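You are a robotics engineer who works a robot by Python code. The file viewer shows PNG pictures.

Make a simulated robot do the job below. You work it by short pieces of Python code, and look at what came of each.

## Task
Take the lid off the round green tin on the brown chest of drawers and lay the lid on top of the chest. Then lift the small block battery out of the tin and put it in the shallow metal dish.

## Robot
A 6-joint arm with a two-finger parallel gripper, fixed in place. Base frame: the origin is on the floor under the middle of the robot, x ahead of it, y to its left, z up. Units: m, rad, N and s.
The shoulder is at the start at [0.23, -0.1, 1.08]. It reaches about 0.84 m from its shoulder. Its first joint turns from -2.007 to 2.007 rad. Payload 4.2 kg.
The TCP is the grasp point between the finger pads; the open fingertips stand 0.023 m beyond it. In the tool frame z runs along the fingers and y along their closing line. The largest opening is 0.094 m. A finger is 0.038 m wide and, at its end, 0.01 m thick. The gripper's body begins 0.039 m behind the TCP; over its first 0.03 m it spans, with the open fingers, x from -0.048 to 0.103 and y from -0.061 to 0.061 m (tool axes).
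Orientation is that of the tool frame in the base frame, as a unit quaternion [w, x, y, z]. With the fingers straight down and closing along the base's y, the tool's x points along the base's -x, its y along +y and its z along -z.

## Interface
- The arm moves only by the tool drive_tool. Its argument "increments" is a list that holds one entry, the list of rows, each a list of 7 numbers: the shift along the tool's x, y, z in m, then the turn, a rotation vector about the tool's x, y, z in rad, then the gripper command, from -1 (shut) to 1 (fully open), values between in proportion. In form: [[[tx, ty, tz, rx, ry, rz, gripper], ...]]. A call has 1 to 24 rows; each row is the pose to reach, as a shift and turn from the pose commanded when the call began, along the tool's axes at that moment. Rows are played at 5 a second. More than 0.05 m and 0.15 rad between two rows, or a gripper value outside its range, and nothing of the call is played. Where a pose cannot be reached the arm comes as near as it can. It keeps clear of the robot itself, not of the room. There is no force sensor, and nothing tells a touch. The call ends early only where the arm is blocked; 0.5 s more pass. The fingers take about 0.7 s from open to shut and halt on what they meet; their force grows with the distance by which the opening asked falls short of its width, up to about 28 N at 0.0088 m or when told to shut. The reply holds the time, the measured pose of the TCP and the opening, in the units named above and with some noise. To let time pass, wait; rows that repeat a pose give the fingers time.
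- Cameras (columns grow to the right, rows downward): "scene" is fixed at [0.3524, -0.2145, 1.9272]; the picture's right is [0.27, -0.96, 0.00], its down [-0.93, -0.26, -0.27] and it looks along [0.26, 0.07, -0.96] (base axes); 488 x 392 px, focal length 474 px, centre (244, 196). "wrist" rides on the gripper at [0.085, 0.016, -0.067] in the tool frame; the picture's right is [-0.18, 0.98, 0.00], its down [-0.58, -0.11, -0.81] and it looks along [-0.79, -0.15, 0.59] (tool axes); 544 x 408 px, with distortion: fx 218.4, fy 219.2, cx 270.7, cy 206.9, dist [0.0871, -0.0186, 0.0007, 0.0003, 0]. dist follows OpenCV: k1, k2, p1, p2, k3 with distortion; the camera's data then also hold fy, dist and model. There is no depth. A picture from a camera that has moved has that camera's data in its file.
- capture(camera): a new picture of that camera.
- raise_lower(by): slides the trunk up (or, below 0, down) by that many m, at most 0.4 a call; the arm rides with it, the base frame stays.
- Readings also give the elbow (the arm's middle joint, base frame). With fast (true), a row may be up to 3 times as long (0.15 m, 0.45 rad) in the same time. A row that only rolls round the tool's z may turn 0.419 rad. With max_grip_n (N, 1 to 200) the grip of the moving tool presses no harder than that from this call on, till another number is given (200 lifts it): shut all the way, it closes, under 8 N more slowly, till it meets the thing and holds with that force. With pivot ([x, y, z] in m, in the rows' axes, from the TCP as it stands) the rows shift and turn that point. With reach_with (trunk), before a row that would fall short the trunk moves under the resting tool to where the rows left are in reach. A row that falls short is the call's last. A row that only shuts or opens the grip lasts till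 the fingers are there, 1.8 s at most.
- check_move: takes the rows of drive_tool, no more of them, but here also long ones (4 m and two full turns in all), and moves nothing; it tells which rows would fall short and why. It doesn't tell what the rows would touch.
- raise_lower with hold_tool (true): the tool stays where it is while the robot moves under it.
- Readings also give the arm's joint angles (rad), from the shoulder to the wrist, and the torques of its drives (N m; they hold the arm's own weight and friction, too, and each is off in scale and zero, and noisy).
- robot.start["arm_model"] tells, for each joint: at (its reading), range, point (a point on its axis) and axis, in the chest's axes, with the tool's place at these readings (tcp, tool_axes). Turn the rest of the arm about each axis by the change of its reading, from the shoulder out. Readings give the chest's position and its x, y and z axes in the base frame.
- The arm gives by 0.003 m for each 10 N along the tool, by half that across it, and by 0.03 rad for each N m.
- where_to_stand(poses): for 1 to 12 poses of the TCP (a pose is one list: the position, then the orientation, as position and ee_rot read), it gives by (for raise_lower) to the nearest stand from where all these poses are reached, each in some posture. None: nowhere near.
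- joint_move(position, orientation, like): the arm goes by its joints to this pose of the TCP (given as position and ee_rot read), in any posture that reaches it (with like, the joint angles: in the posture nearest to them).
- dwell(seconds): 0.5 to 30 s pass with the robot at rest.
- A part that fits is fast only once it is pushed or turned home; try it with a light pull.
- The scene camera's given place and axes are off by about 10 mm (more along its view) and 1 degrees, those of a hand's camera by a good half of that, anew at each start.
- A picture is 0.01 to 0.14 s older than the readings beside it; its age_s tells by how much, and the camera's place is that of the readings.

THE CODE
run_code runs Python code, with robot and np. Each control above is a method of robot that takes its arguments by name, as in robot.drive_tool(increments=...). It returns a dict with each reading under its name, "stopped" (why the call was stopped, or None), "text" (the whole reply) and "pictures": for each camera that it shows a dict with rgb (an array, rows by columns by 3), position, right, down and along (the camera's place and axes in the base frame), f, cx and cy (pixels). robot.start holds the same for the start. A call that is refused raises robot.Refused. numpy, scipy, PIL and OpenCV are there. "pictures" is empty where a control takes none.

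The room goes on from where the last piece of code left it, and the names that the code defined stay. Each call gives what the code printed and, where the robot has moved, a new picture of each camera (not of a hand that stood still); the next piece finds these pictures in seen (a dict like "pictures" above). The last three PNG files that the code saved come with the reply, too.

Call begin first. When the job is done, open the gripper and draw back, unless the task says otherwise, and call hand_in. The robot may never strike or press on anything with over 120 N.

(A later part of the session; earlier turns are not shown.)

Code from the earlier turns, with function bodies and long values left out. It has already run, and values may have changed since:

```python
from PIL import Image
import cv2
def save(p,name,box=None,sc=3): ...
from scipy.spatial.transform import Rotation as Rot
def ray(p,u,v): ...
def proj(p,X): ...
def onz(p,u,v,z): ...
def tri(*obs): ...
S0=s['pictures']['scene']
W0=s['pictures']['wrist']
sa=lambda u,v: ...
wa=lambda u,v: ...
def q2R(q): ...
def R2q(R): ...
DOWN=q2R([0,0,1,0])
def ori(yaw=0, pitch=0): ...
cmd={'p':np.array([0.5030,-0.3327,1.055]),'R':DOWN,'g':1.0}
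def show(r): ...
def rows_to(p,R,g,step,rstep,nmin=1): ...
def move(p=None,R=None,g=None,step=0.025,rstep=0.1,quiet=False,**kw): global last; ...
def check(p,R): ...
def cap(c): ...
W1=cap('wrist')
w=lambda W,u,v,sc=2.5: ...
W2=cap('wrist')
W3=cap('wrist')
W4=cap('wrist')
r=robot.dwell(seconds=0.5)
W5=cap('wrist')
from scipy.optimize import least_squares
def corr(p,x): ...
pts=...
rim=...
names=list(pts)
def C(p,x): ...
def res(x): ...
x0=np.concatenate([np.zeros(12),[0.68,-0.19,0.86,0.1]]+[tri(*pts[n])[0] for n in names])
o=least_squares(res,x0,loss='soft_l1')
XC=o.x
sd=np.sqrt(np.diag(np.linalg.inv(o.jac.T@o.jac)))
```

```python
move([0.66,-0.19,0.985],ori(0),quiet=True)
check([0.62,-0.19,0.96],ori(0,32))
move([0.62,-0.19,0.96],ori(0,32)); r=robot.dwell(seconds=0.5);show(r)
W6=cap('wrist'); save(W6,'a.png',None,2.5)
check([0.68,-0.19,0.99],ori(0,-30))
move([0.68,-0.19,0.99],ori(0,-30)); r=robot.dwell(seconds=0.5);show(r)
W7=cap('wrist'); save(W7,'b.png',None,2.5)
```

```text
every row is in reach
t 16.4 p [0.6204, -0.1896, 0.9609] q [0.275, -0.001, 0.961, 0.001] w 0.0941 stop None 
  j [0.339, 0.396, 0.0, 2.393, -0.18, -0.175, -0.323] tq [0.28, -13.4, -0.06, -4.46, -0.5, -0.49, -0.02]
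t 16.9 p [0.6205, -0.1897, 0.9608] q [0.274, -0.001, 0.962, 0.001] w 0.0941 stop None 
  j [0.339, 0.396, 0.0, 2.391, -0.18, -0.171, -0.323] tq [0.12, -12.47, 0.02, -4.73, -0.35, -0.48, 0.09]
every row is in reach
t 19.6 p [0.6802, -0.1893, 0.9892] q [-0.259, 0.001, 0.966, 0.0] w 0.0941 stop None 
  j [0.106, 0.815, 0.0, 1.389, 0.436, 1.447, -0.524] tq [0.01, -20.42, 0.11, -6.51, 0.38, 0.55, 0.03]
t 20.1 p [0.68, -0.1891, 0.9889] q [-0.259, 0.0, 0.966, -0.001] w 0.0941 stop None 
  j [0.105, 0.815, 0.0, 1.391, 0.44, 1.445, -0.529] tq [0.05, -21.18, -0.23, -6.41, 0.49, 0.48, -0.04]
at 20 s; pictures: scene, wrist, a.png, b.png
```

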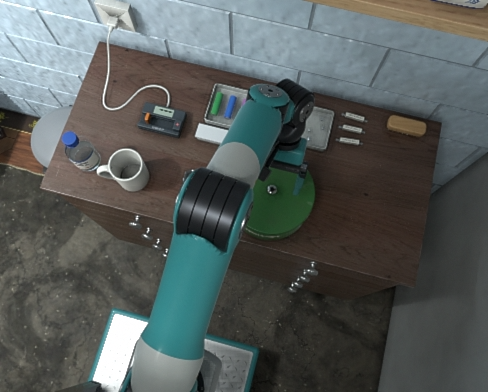

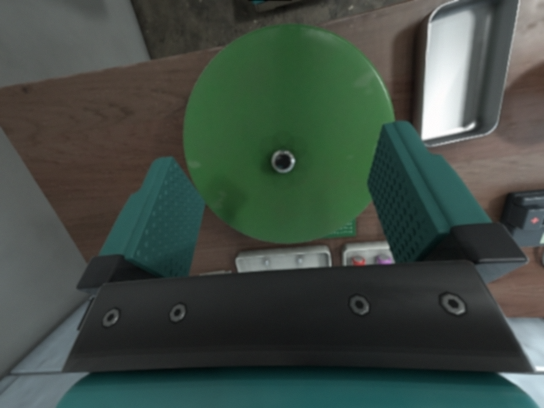

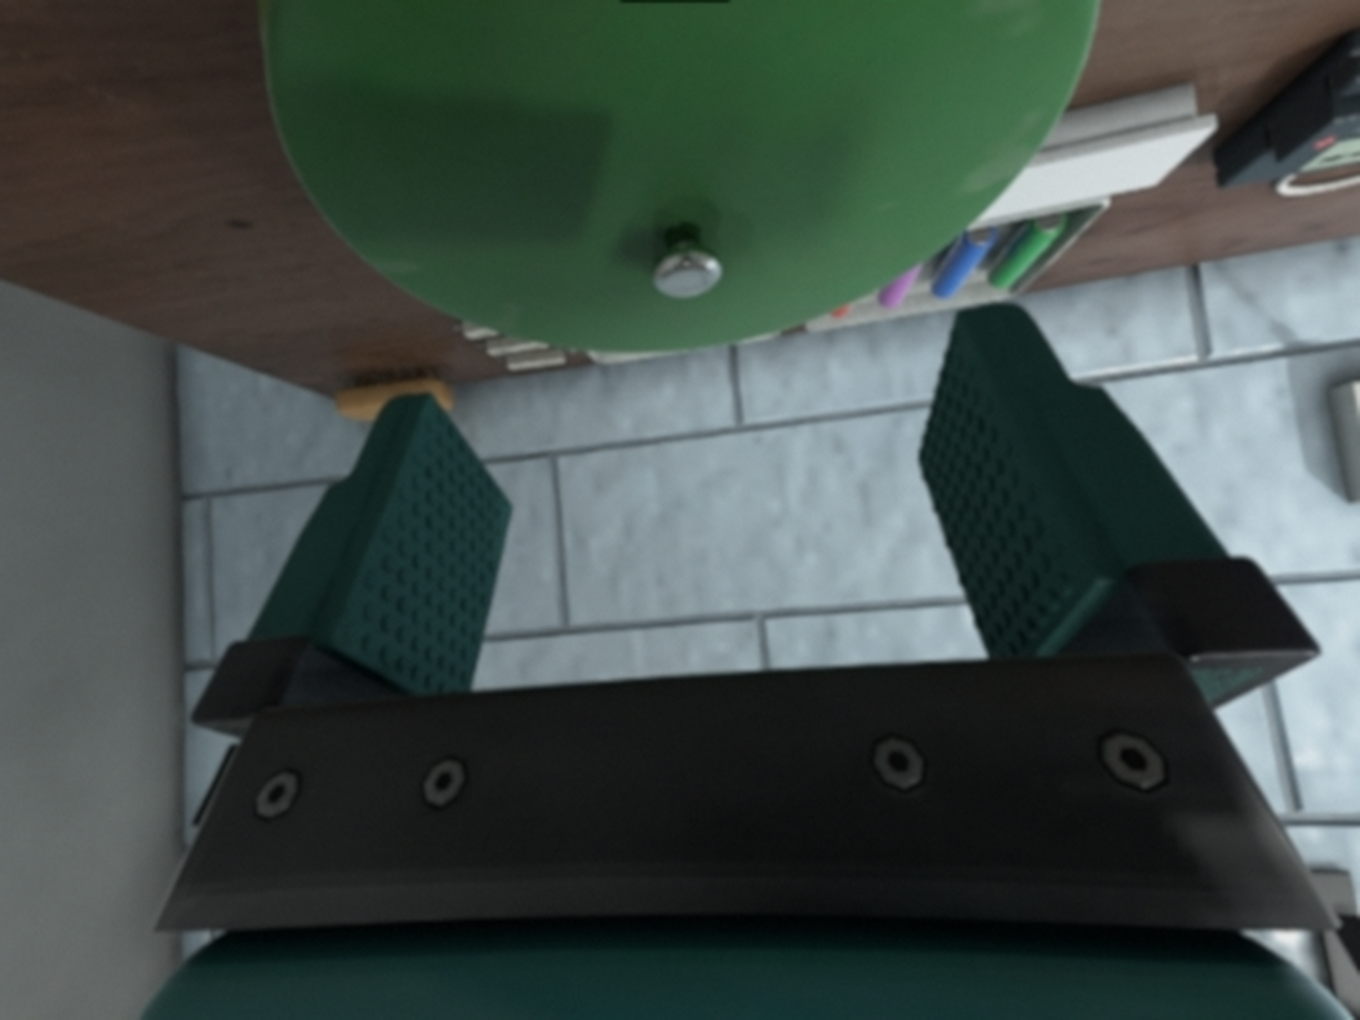

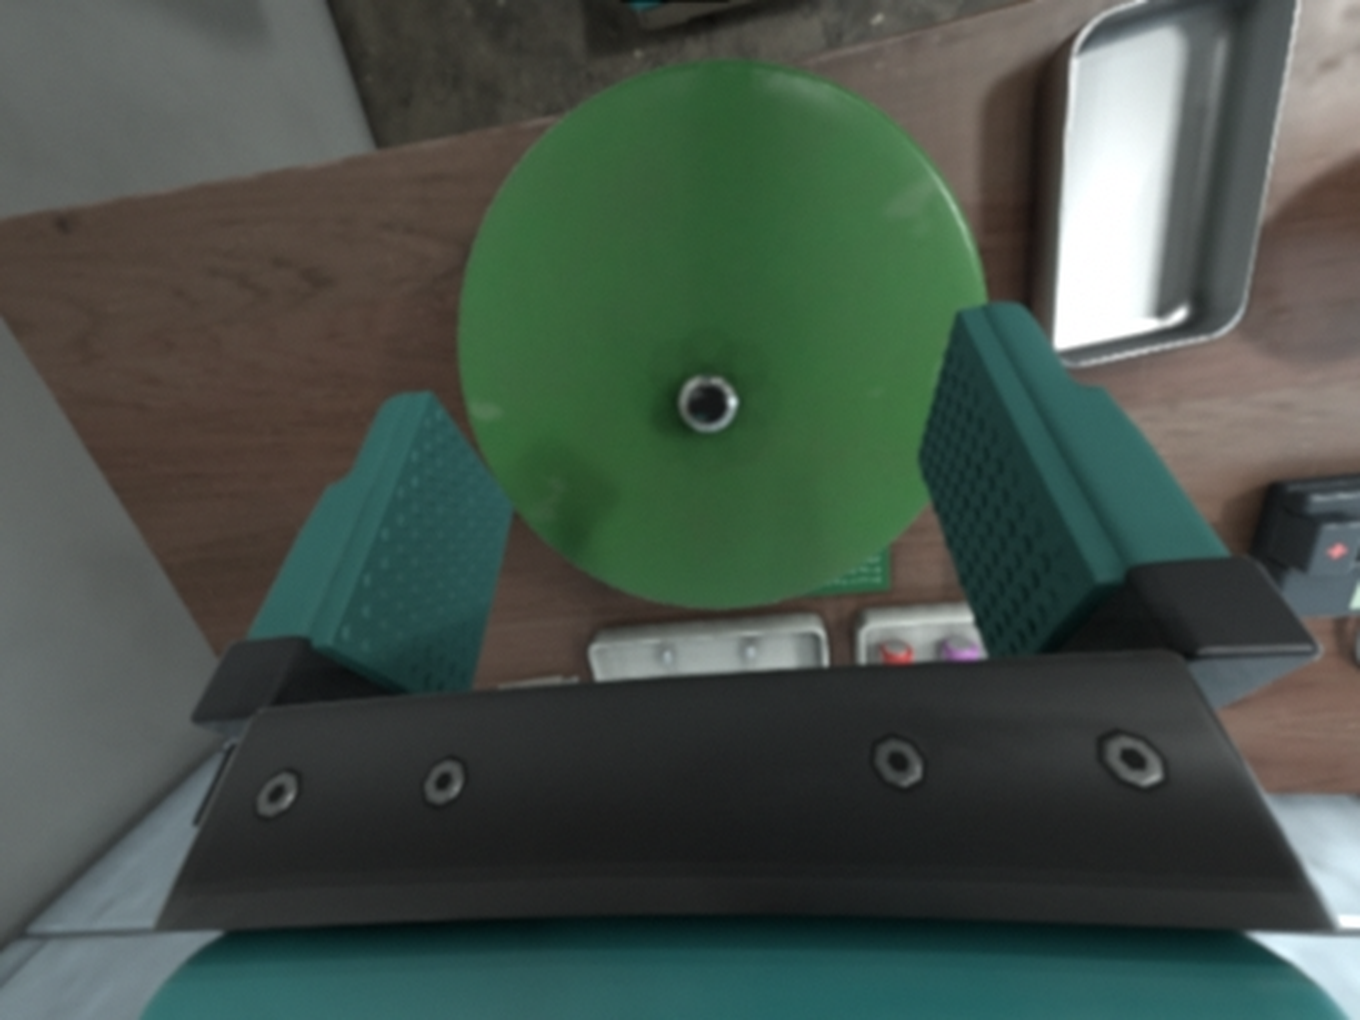

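```python
pts['knob']+=[w(W6,688,273),w(W7,708,403)]
pts['knot']+=[w(W6,239,224)]
pts['knot2']+=[w(W7,65,224)]
pts['plus']+=[w(W6,1325,142),w(W7,1336,551)]
pts['f3']+=[w(W6,536,361)]
rim+=[w(W6,660,351),w(W6,1000,200),w(W6,400,285),w(W7,458,335),w(W7,725,61),w(W7,720,608),w(W7,555,120),w(W7,890,543)]
o=least_squares(res,XC,loss='soft_l1');XC=o.x
sd=np.sqrt(np.diag(np.linalg.inv(o.jac.T@o.jac)))
print(XC[:6],XC[6:12],'rim',XC[12:16],sd[12:16],np.sqrt(np.mean(o.fun**2)))
for i,n in enumerate(names): print(n,XC[16+3*i:19+3*i],sd[16+3*i:19+3*i])
CC=lambda p:C(p,XC)
K=XC[16:19]
print('knob dia',np.linalg.norm(onz(CC(W7),678/2.5,403/2.5,K[2])-onz(CC(W7),739/2.5,403/2.5,K[2])))
print('stem foot',onz(CC(W6),*w(W6,681,238)[1:],XC[14]))
# finger corner check
for uv,y in (((432,394),-0.047),((512,510),-0.047),((960,312),0.047),((920,460),0.047)):
    o_,d=ray(CC(W3),*w(W3,*uv)[1:]); t=(-0.1905+y-o_[1])/d[1]; print(o_+t*d-np.array([0.6493,-0.1905,0.9852]))
save(W6,'a.png',(245,75,305,130),14)
for n,uv in dict(FL=(37,588),BL=(245,76),FR=(1350,937),BR=(1440,360),dish=(577,617),brush=(1318,400)).items(): print(n,onz(CC(S0),*sa(*uv)[1:],0.785).round(3))
```

```text
[-0.0042 -0.0025  0.008  -0.0068  0.0059 -0.0016] [ 0.0012 -0.0032  0.0235  0.0122  0.0051  0.0121] rim [ 0.6841 -0.1934  0.8664  0.0987] [0.0007 0.0006 0.0009 0.0006] 0.930123331243997
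knob [ 0.6848 -0.1935  0.8812] [0.0006 0.0005 0.0009]
f1 [ 0.8901 -0.3523  0.7862] [0.0024 0.0014 0.0025]
f2 [ 0.9263 -0.3527  0.7862] [0.0028 0.0015 0.0026]
f3 [ 0.96   -0.3525  0.7868] [0.0026 0.0015 0.0022]
knot [ 0.7643 -0.4211  0.7789] [0.0014 0.0016 0.0017]
knot2 [ 0.5776 -0.5108  0.7788] [0.0011 0.0015 0.0021]
FR [ 0.5711 -0.5754  0.7734] [0.0017 0.0035 0.0039]
plus [0.8105 0.0795 0.8124] [0.0016 0.0019 0.0013]
red [ 0.8999 -0.1056  0.7932] [0.0034 0.001  0.0031]
knob dia 0.02220613820980614
stem foot [ 0.6907 -0.1951  0.8664]
[-0.0174 -0.047  -0.0218]
[ 0.0181 -0.047  -0.0206]
[-0.0172  0.047  -0.0221]
[ 0.0189  0.047  -0.0219]
FL [0.571 0.363 0.785]
BL [1.003 0.362 0.785]
FR [ 0.568 -0.574  0.785]
BR [ 1.002 -0.571  0.785]
dish [ 0.649 -0.012  0.785]
brush [ 0.947 -0.489  0.785]
at 20 s; pictures: a.png
```

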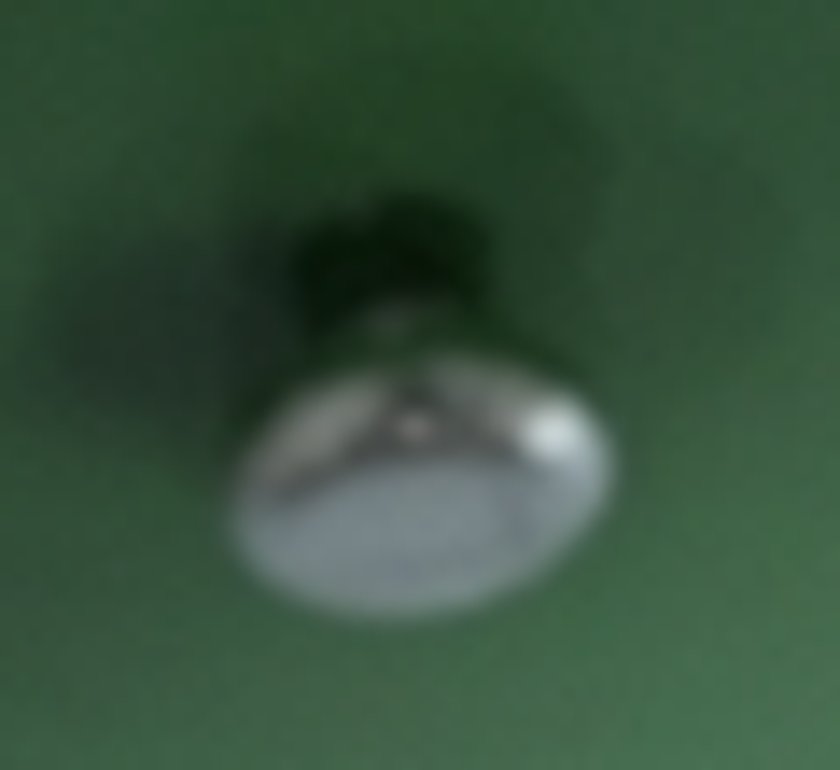

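```python
def draw(p,name,curves=(),box=None,sc=2.5,gain=1.0):
    im=np.clip(p['rgb'].astype(float)*gain,0,255).astype(np.uint8)
    box=box or (0,0,im.shape[1],im.shape[0])
    im=cv2.resize(im[box[1]:box[3],box[0]:box[2]],None,fx=sc,fy=sc,interpolation=cv2.INTER_CUBIC)
    for P in curves:
        for u,v in proj(CC(p),np.array(P)):
            if abs(u)<2000 and abs(v)<2000: cv2.circle(im,(int((u+.5-box[0])*sc),int((v+.5-box[1])*sc)),2,(255,0,0),-1)
    Image.fromarray(im).save(name)
def circ(c,r,z,n=36): a=np.linspace(0,2*np.pi,n,endpoint=False); return np.stack([c[0]+r*np.cos(a),c[1]+r*np.sin(a),z+0*a],1)
T=np.array([0.6845,-0.1935])
draw(W2,'a.png',[circ(T,.0987,.8664),circ(T,.0987,.8464),circ(T,.096,.779)],(190,55,390,155),7,2.0)
move([0.6845,-0.1935,0.97],DOWN,quiet=True)
move([0.6845,-0.1935,0.925],g=0.0); show(robot.dwell(seconds=0.5))
W8=cap('wrist'); draw(W8,'b.png',[circ(T,.011,.881,12),circ(T,.0987,.8664)])
```

```text
t 22.5 p [0.6842, -0.1916, 0.9249] q [0.0, -0.002, 1.0, 0.0] w 0.047 stop None 
  j [0.201, 0.681, 0.0, 1.819, 0.0, 0.642, -0.204] tq [0.21, -17.58, 0.16, -5.89, 0.0, -0.03, 0.03]
t 23.0 p [0.6853, -0.1928, 0.9242] q [0.001, -0.002, 1.0, 0.0] w 0.047 stop None 
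  j [0.201, 0.682, 0.0, 1.819, 0.0, 0.641, -0.204] tq [0.28, -18.8, 0.12, -5.7, 0.04, 0.07, 0.01]
at 23 s; pictures: scene, wrist, a.png, b.png
```

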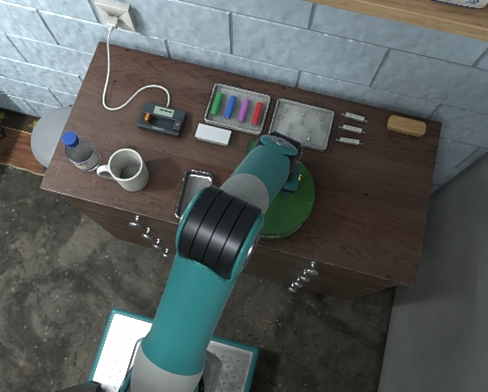

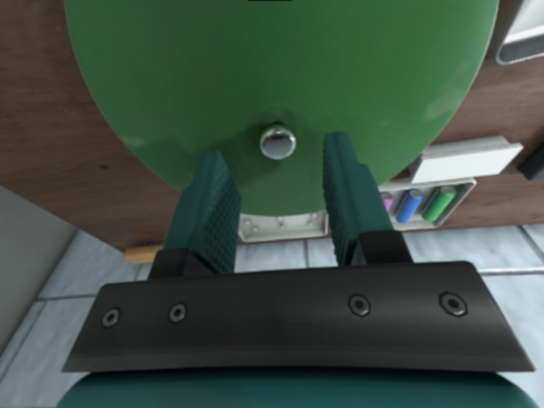

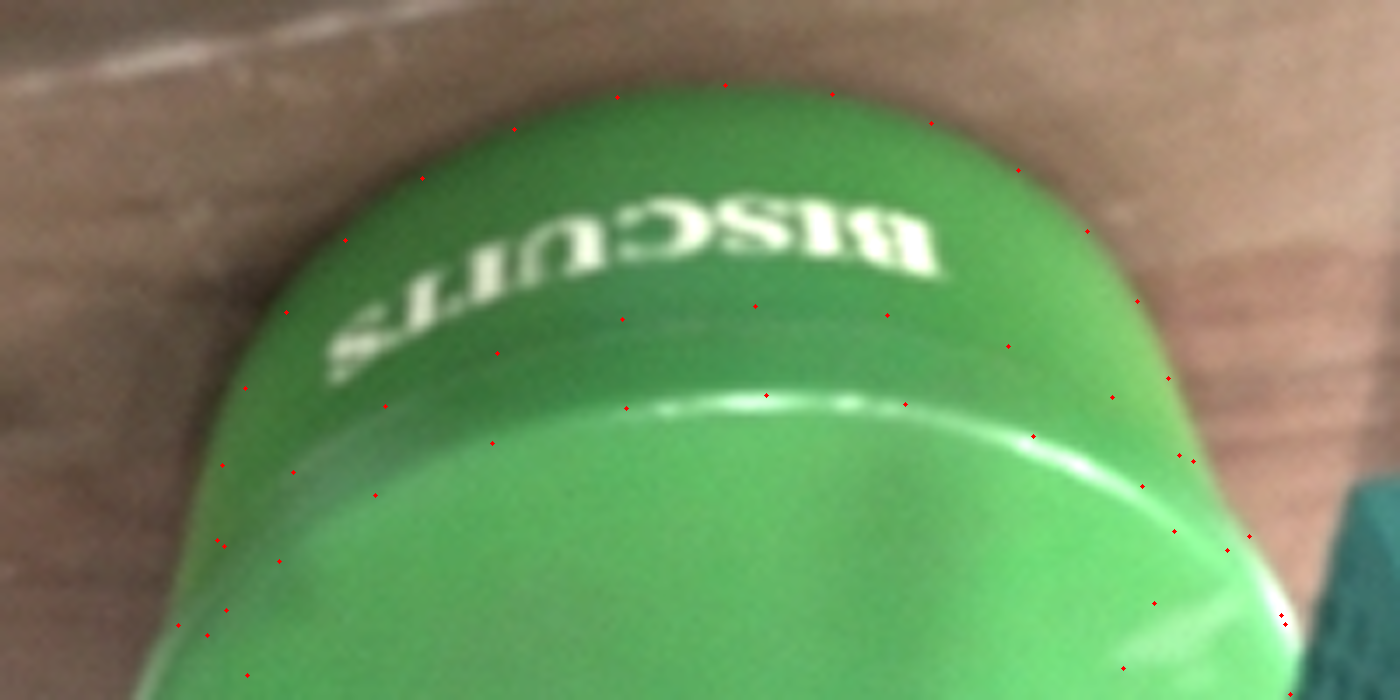

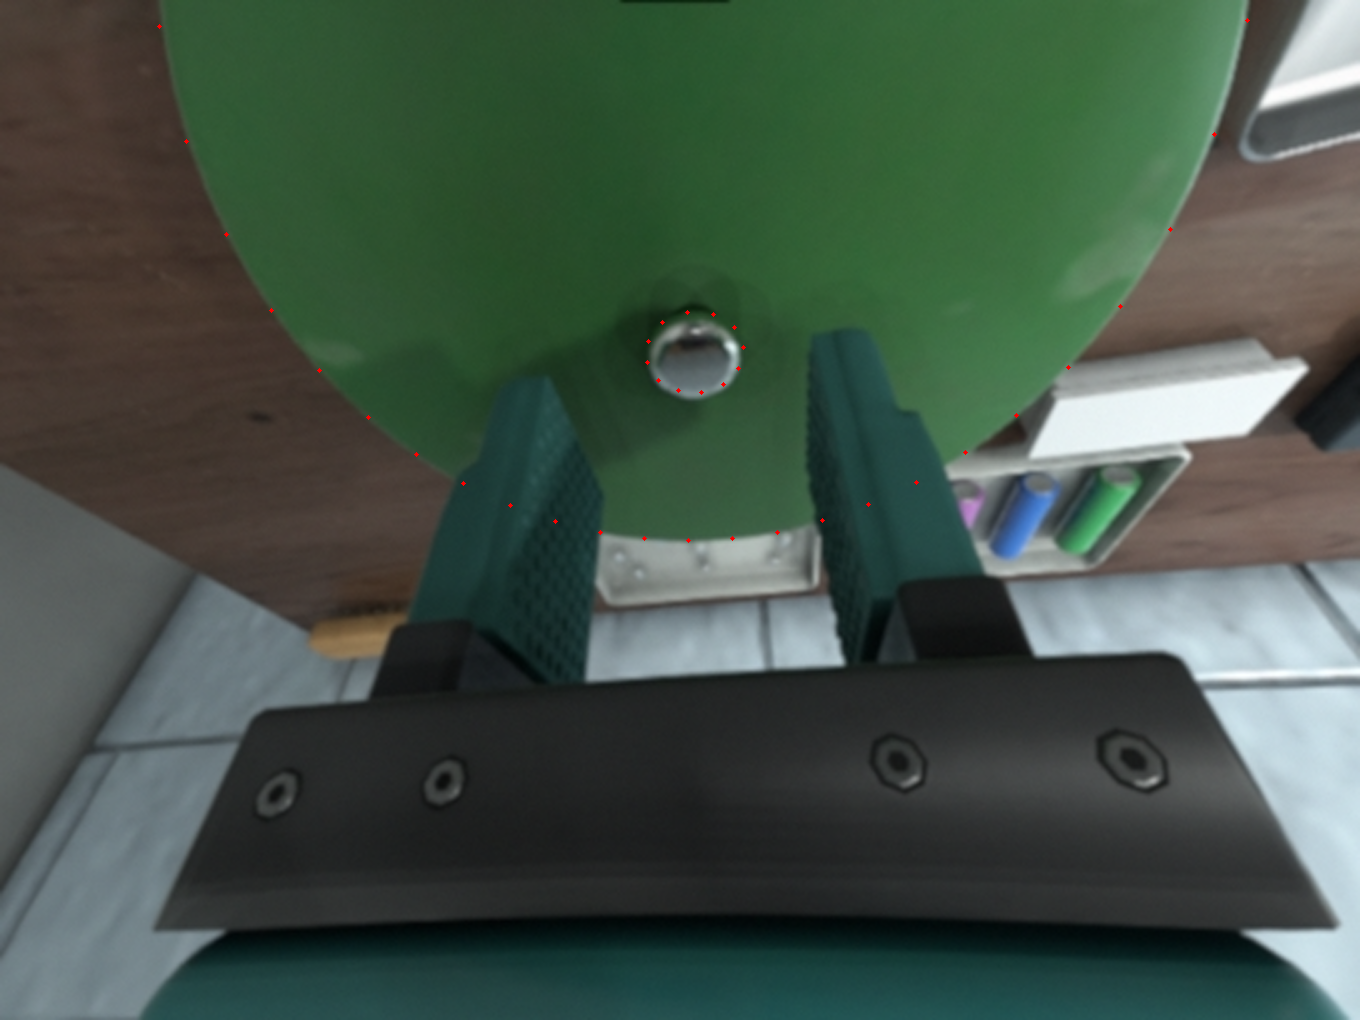

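```python
move([0.6843,-0.1937,0.8935],step=0.01); show(robot.dwell(seconds=0.5))
move(g=-1,max_grip_n=12); r=move(g=-1,max_grip_n=200); show(robot.dwell(seconds=0.5))
W9=cap('wrist'); draw(W9,'b.png',[circ(T,.011,.881,12),circ(T,.0987,.8664)])
```

```text
t 24.1 p [0.6841, -0.1938, 0.8921] q [0.0, -0.001, 1.0, 0.0] w 0.047 stop None 
  j [0.202, 0.75, 0.0, 1.819, 0.0, 0.572, -0.206] tq [0.41, -18.27, 0.16, -6.16, 0.03, -0.03, 0.0]
t 24.6 p [0.6843, -0.1939, 0.8918] q [0.001, -0.002, 1.0, 0.0] w 0.047 stop None 
  j [0.202, 0.75, 0.0, 1.819, 0.0, 0.571, -0.206] tq [0.19, -19.48, -0.06, -5.4, 0.02, 0.04, 0.05]
t 26.4 p [0.6844, -0.1943, 0.8925] q [0.0, -0.002, 1.0, 0.001] w 0.0207 stop None 
  j [0.206, 0.75, 0.0, 1.819, -0.002, 0.572, -0.208] tq [0.3, -18.77, -0.14, -5.49, -0.06, 0.02, 0.01]
t 26.9 p [0.6844, -0.1944, 0.8929] q [0.0, -0.002, 1.0, 0.001] w 0.0203 stop None 
  j [0.206, 0.75, 0.0, 1.819, -0.002, 0.574, -0.208] tq [0.36, -19.62, -0.14, -5.55, 0.09, 0.1, 0.05]
t 27.4 p [0.6845, -0.1944, 0.893] q [0.0, -0.002, 1.0, 0.001] w 0.0203 stop None 
  j [0.206, 0.75, 0.0, 1.817, -0.002, 0.574, -0.208] tq [0.47, -19.45, 0.1, -5.56, 0.08, 0.07, 0.05]
at 27 s; pictures: scene, wrist, b.png
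```

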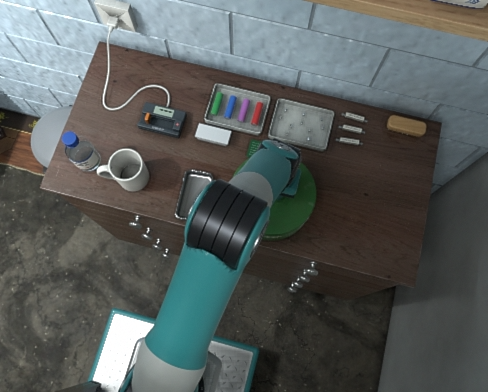

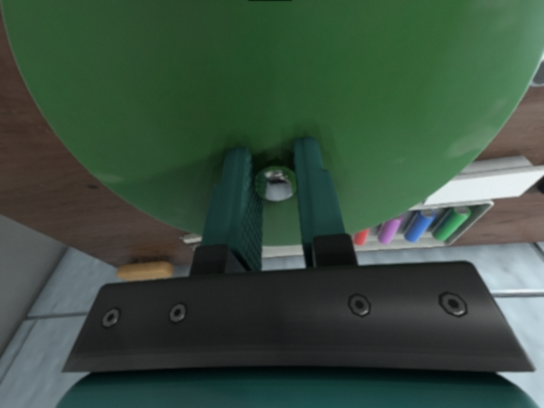

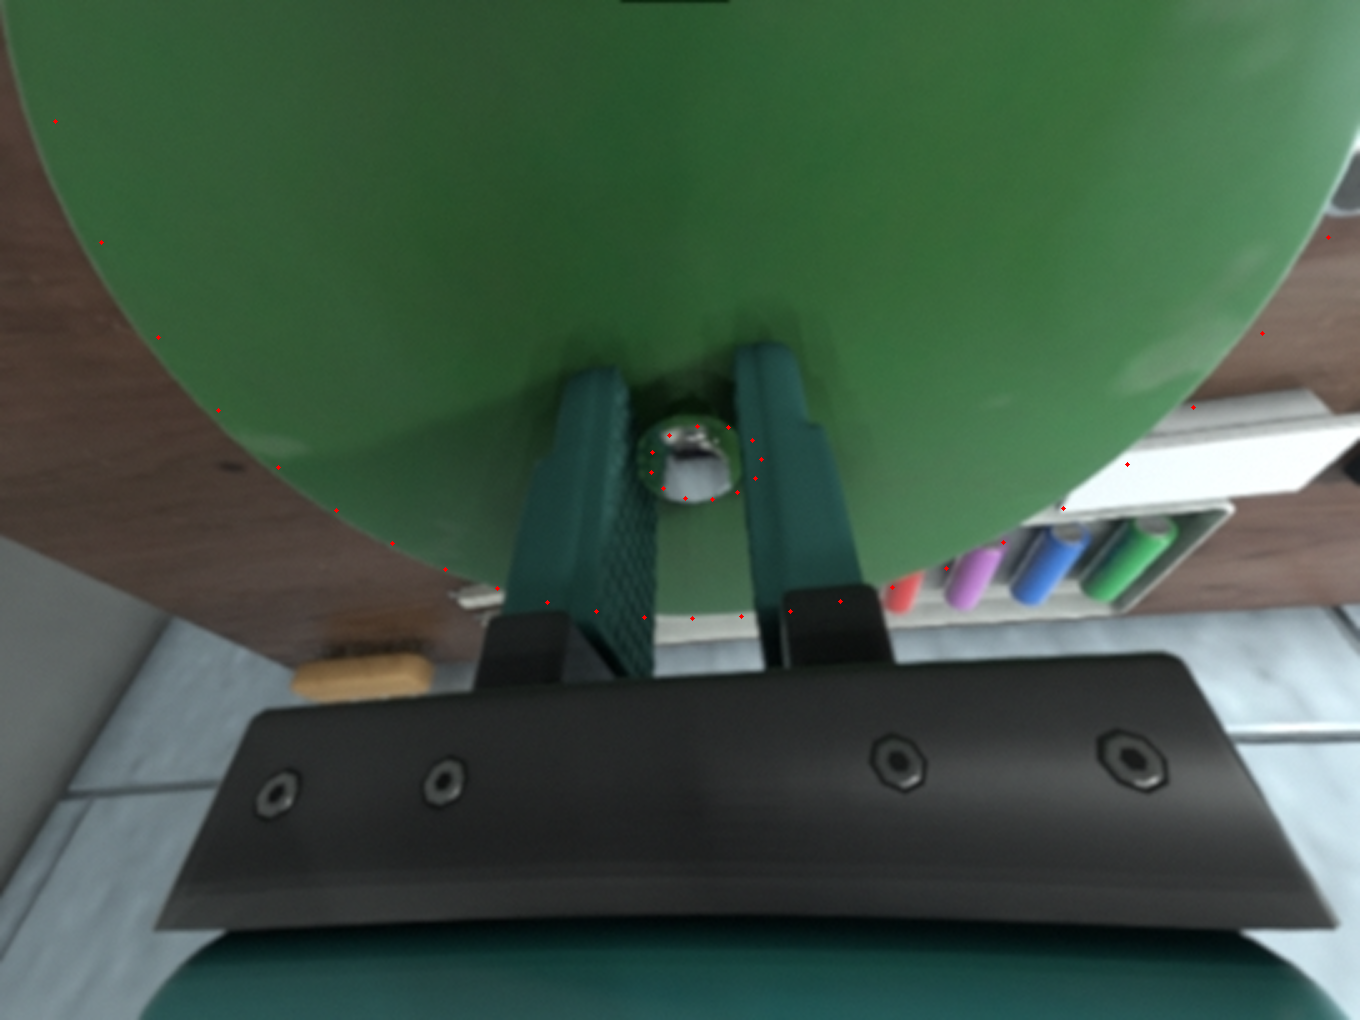

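```python
S9=cap('scene')
move([0.6843,-0.1945,0.925],step=0.004); show(robot.dwell(seconds=0.5))
S10=cap('scene');W10=cap('wrist')
save(S9,'a.png',(210,130,340,260),7);save(S10,'b.png',(210,130,340,260),7)
```

```text
t 29.3 p [0.6835, -0.1934, 0.9246] q [0.0, -0.002, 1.0, 0.001] w 0.0203 stop None 
  j [0.206, 0.682, 0.0, 1.819, -0.002, 0.642, -0.208] tq [0.39, -18.52, 0.06, -6.39, -0.09, 0.16, 0.03]
t 29.8 p [0.6836, -0.1934, 0.9244] q [0.0, -0.002, 1.0, 0.001] w 0.0203 stop None 
  j [0.206, 0.682, 0.0, 1.817, -0.002, 0.641, -0.208] tq [0.29, -18.69, -0.27, -6.11, 0.01, 0.06, 0.04]
at 30 s; pictures: scene, wrist, a.png, b.png
```

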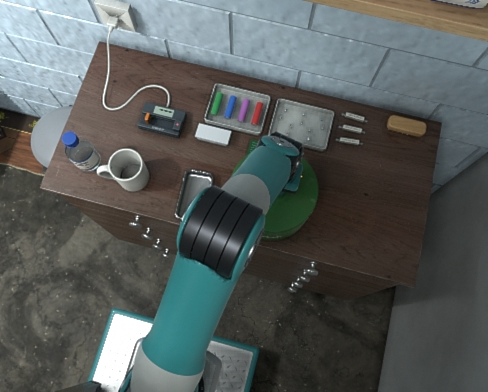

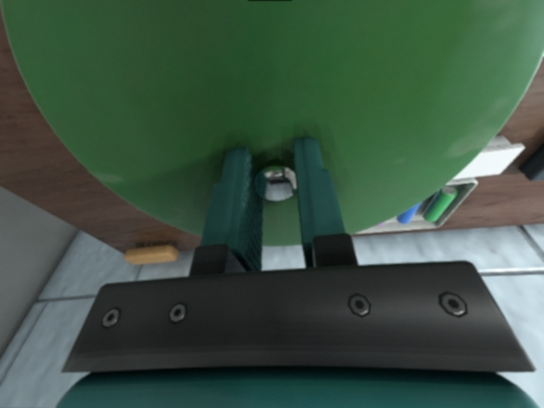

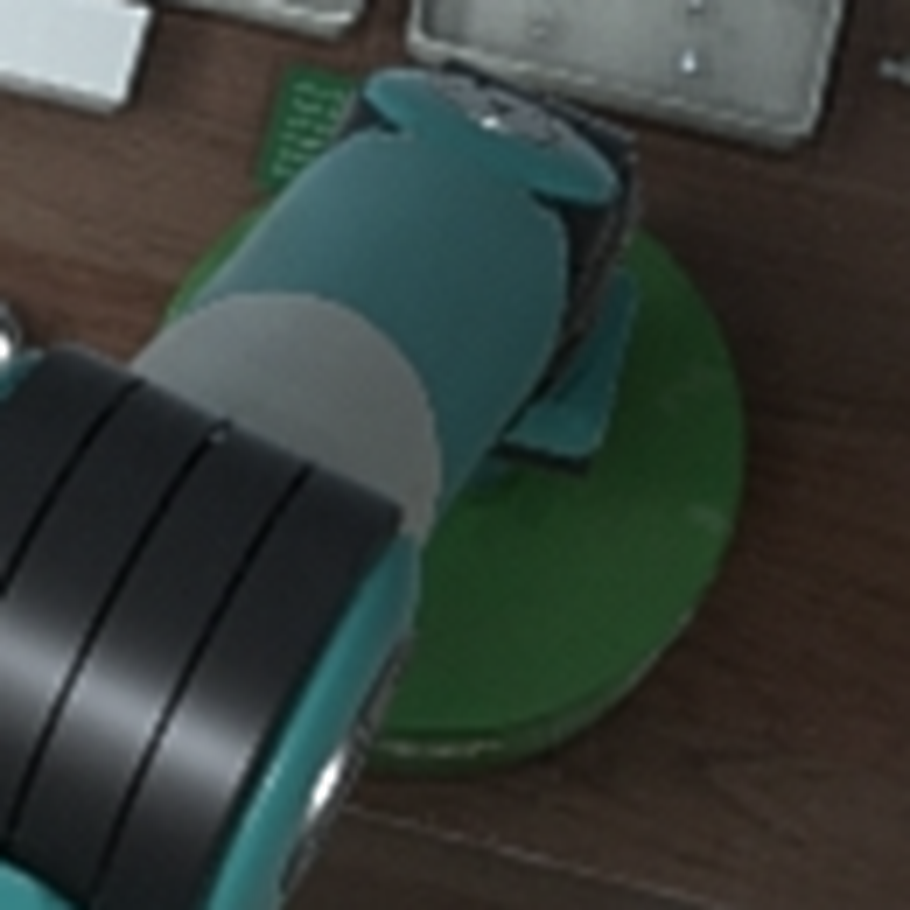

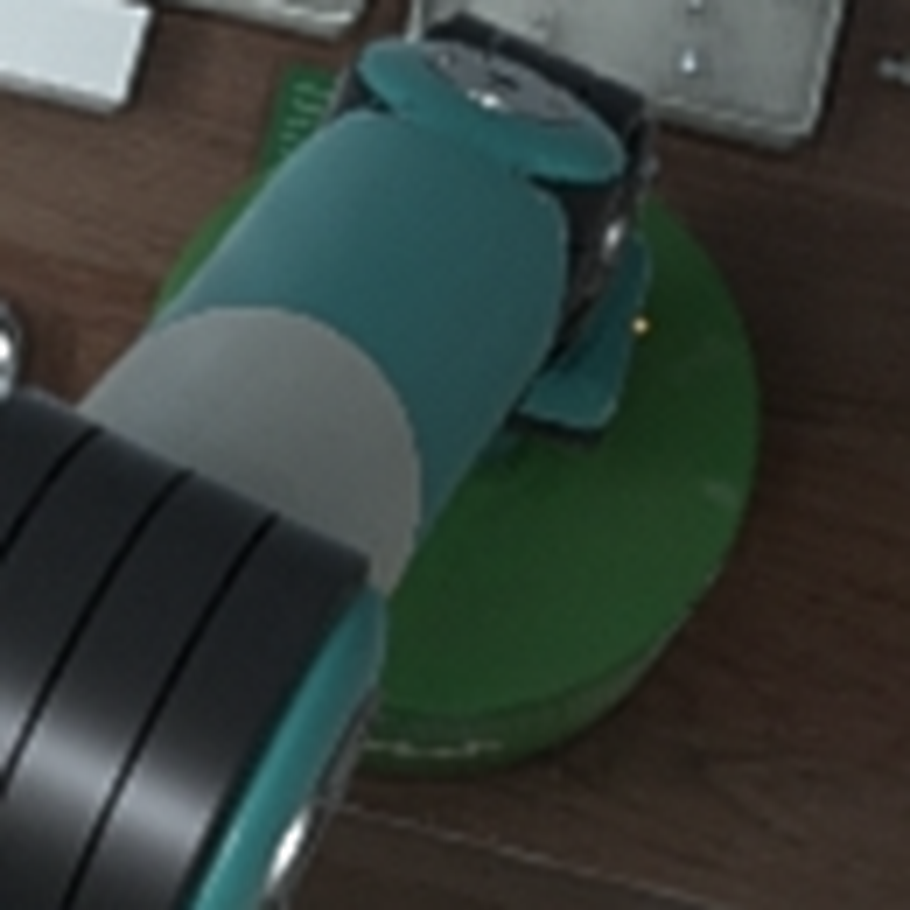

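```python
move([0.6843,-0.1945,0.96],step=0.01,quiet=True)
check([0.705,-0.435,0.96],DOWN)
move([0.705,-0.435,0.96],step=0.015,quiet=True)
move([0.705,-0.435,0.86],step=0.012); show(robot.dwell(seconds=0.5))
S11=cap('scene');W11=cap('wrist')
draw(S11,'a.png',[circ([0.705,-0.4375],.0987,.8335)],(200,110,450,310),5,1.3)
```

```text
every row is in reach
t 37.0 p [0.7049, -0.4348, 0.8576] q [-0.001, -0.001, 1.0, 0.001] w 0.0203 stop None 
  j [0.616, 1.073, 0.0, 1.223, -0.002, 0.845, -0.616] tq [-0.07, -23.68, 0.19, -7.38, 0.02, -0.01, 0.07]
t 37.5 p [0.7049, -0.4348, 0.8579] q [-0.001, -0.001, 1.0, 0.001] w 0.0203 stop None 
  j [0.616, 1.073, 0.0, 1.223, -0.002, 0.846, -0.616] tq [0.26, -24.58, 0.26, -7.34, 0.04, 0.08, 0.04]
at 37 s; pictures: scene, wrist, a.png
```

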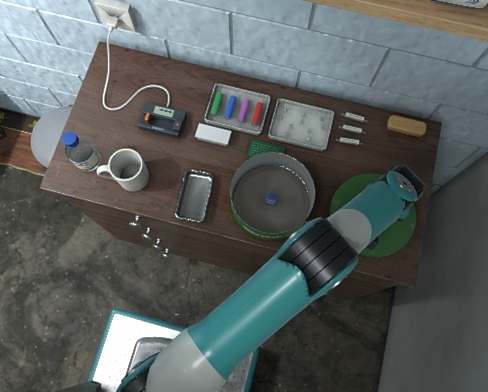

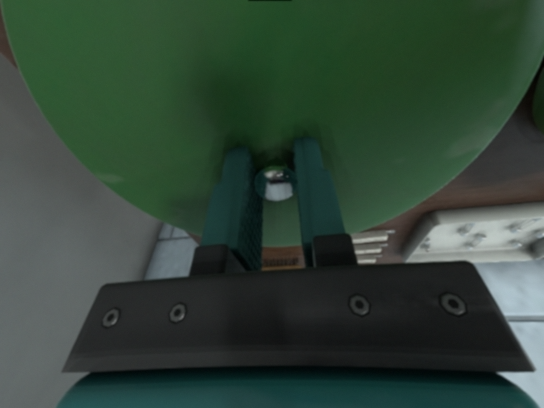

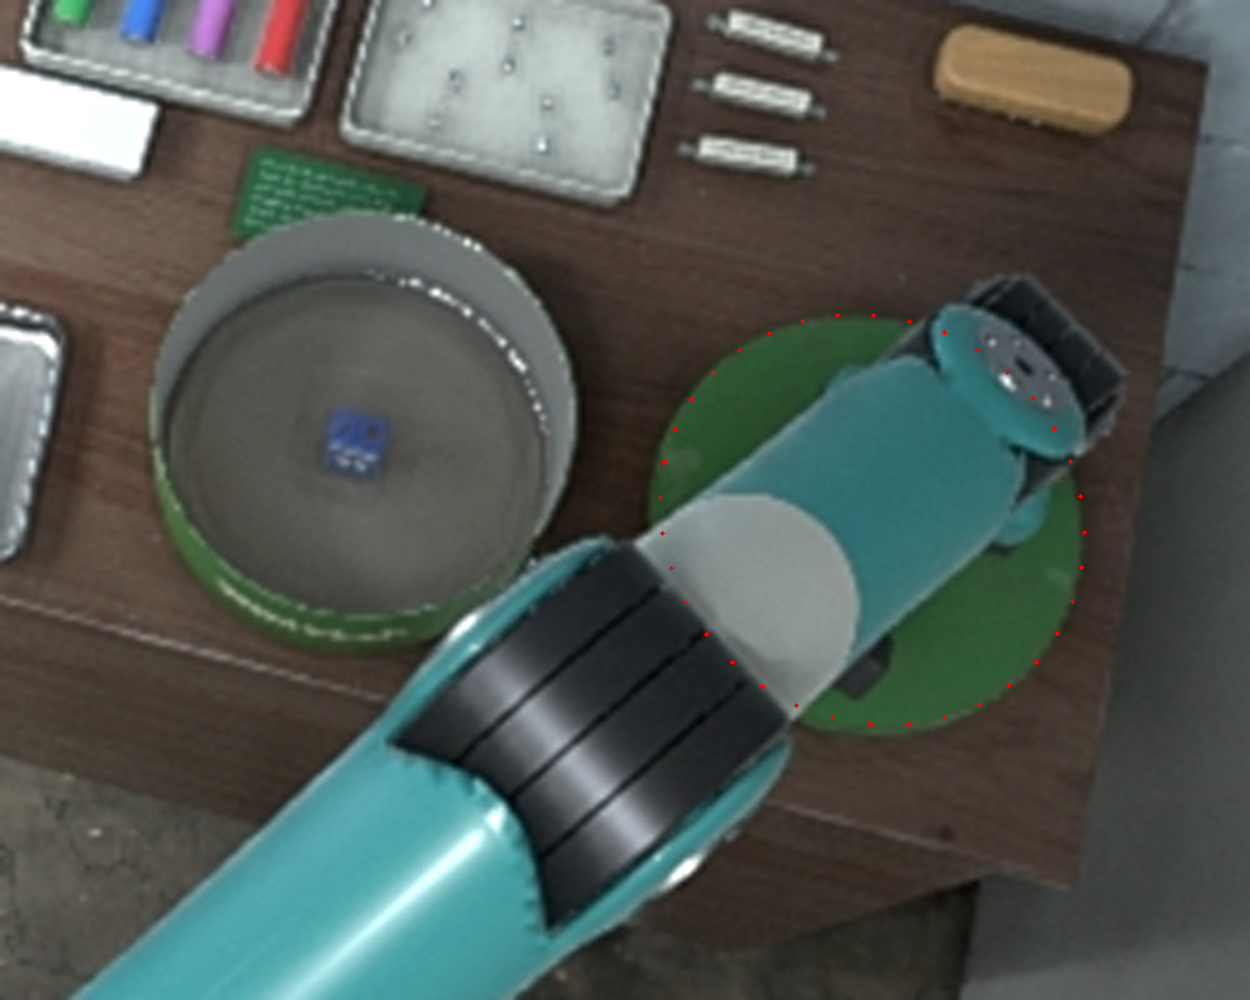

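```python
def probe(zs):
    for z in zs:
        p=cmd['p'].copy();p[2]=z
        move(p,step=0.006,quiet=True); r=robot.dwell(seconds=0.5)
        print(z,r['position'],r['ee_rot'],r['joint torques'],r['grip_width'])
probe([0.835,0.830,0.827,0.825,0.823])
W12=cap('wrist')
Image.fromarray(np.hstack([W11['rgb'][:280],W12['rgb'][:280]])).resize((1632,420)).save('a.png')
```

```text
0.835 [0.7038, -0.4351, 0.835] [-0.001, -0.001, 1.0, 0.001] [0.04, -24.6, 0.01, -6.93, 0.01, 0.06, 0.04] 0.0203
0.83 [0.7047, -0.4347, 0.8288] [-0.001, -0.001, 1.0, 0.001] [0.28, -24.59, 0.12, -6.82, -0.01, 0.03, 0.05] 0.0203
0.827 [0.7052, -0.4345, 0.8259] [-0.001, -0.001, 1.0, 0.001] [0.36, -24.22, 0.07, -6.84, 0.0, 0.07, 0.01] 0.0203
0.825 [0.7053, -0.4342, 0.8235] [-0.001, -0.001, 1.0, 0.001] [0.19, -24.25, -0.3, -6.83, 0.08, 0.02, 0.05] 0.0203
0.823 [0.7048, -0.4348, 0.8223] [-0.001, -0.001, 1.0, 0.001] [-0.16, -24.07, 0.01, -6.91, 0.0, 0.04, 0.01] 0.0203
at 44 s; pictures: scene, wrist, a.png
```

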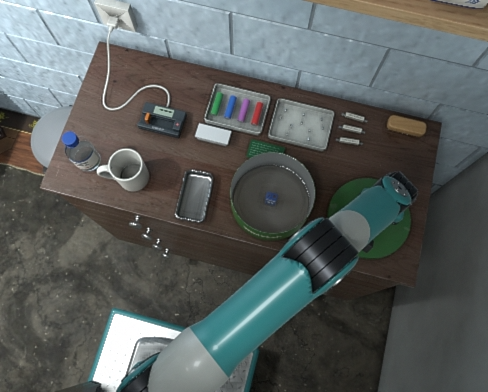

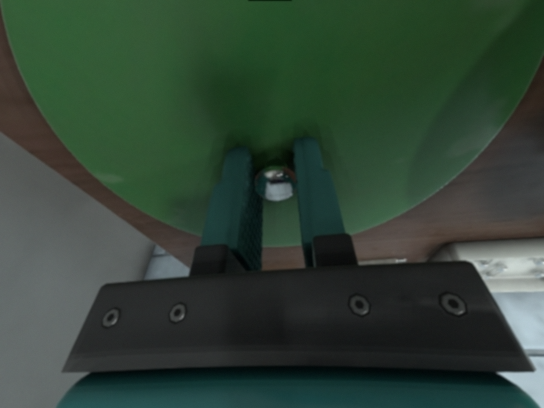

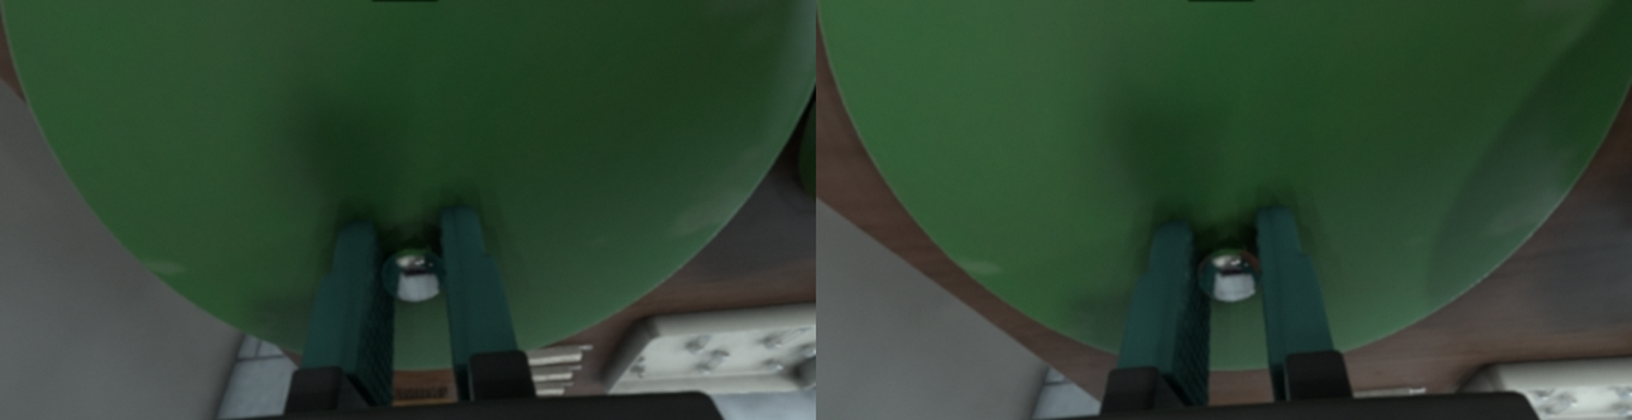

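```python
for z in [0.8215,0.820,0.8185,0.817,0.8155]:
    probe([z]); r=robot.dwell(seconds=0.5)
    if r['joint torques'][1]>-23.0: print('touch',r['joint torques']); break
```

```text
0.8215 [0.7049, -0.4348, 0.8222] [-0.001, -0.001, 1.0, 0.001] [0.47, -22.51, 0.14, -6.14, 0.0, -0.17, 0.09] 0.0203
touch [0.12, -22.65, 0.02, -6.0, 0.06, -0.11, 0.13]
at 45 s; pictures: scene, wrist
```

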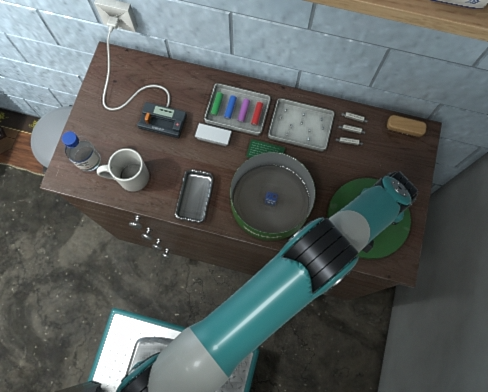

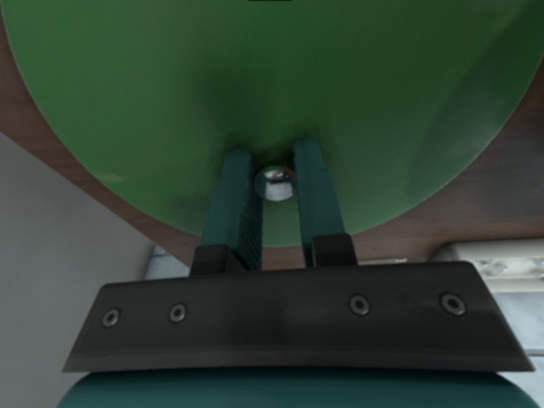

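```python
move(g=-0.3,quiet=True); move(g=0.1,quiet=True)
move([0.705,-0.435,0.97],step=0.015,quiet=True)
S13=cap('scene')
move([0.68,-0.195,0.97],ori(0,-25),g=1,quiet=True); show(robot.dwell(seconds=0.5))
V1=cap('wrist'); save(V1,'a.png')
move([0.69,-0.195,0.93],ori(0,0),quiet=True); show(robot.dwell(seconds=0.5))
V2=cap('wrist'); save(V2,'b.png',None,2.5)
save(V1,'a.png',None,2.5);save(S13,'c.png',(245,175,295,225),16)
```

```text
t 51.5 p [0.6789, -0.1941, 0.9695] q [-0.218, -0.001, 0.976, 0.0] w 0.0935 stop None 
  j [0.145, 0.787, 0.0, 1.487, 0.227, 1.295, -0.351] tq [0.34, -20.36, -0.09, -6.61, 0.19, 0.49, 0.04]
t 53.4 p [0.6891, -0.1947, 0.9292] q [0.0, -0.001, 1.0, 0.0] w 0.0935 stop None 
  j [0.202, 0.682, 0.0, 1.792, 0.002, 0.667, -0.204] tq [0.58, -18.04, 0.25, -6.26, 0.09, 0.15, 0.07]
at 53 s; pictures: scene, wrist, b.png, a.png, c.png
```

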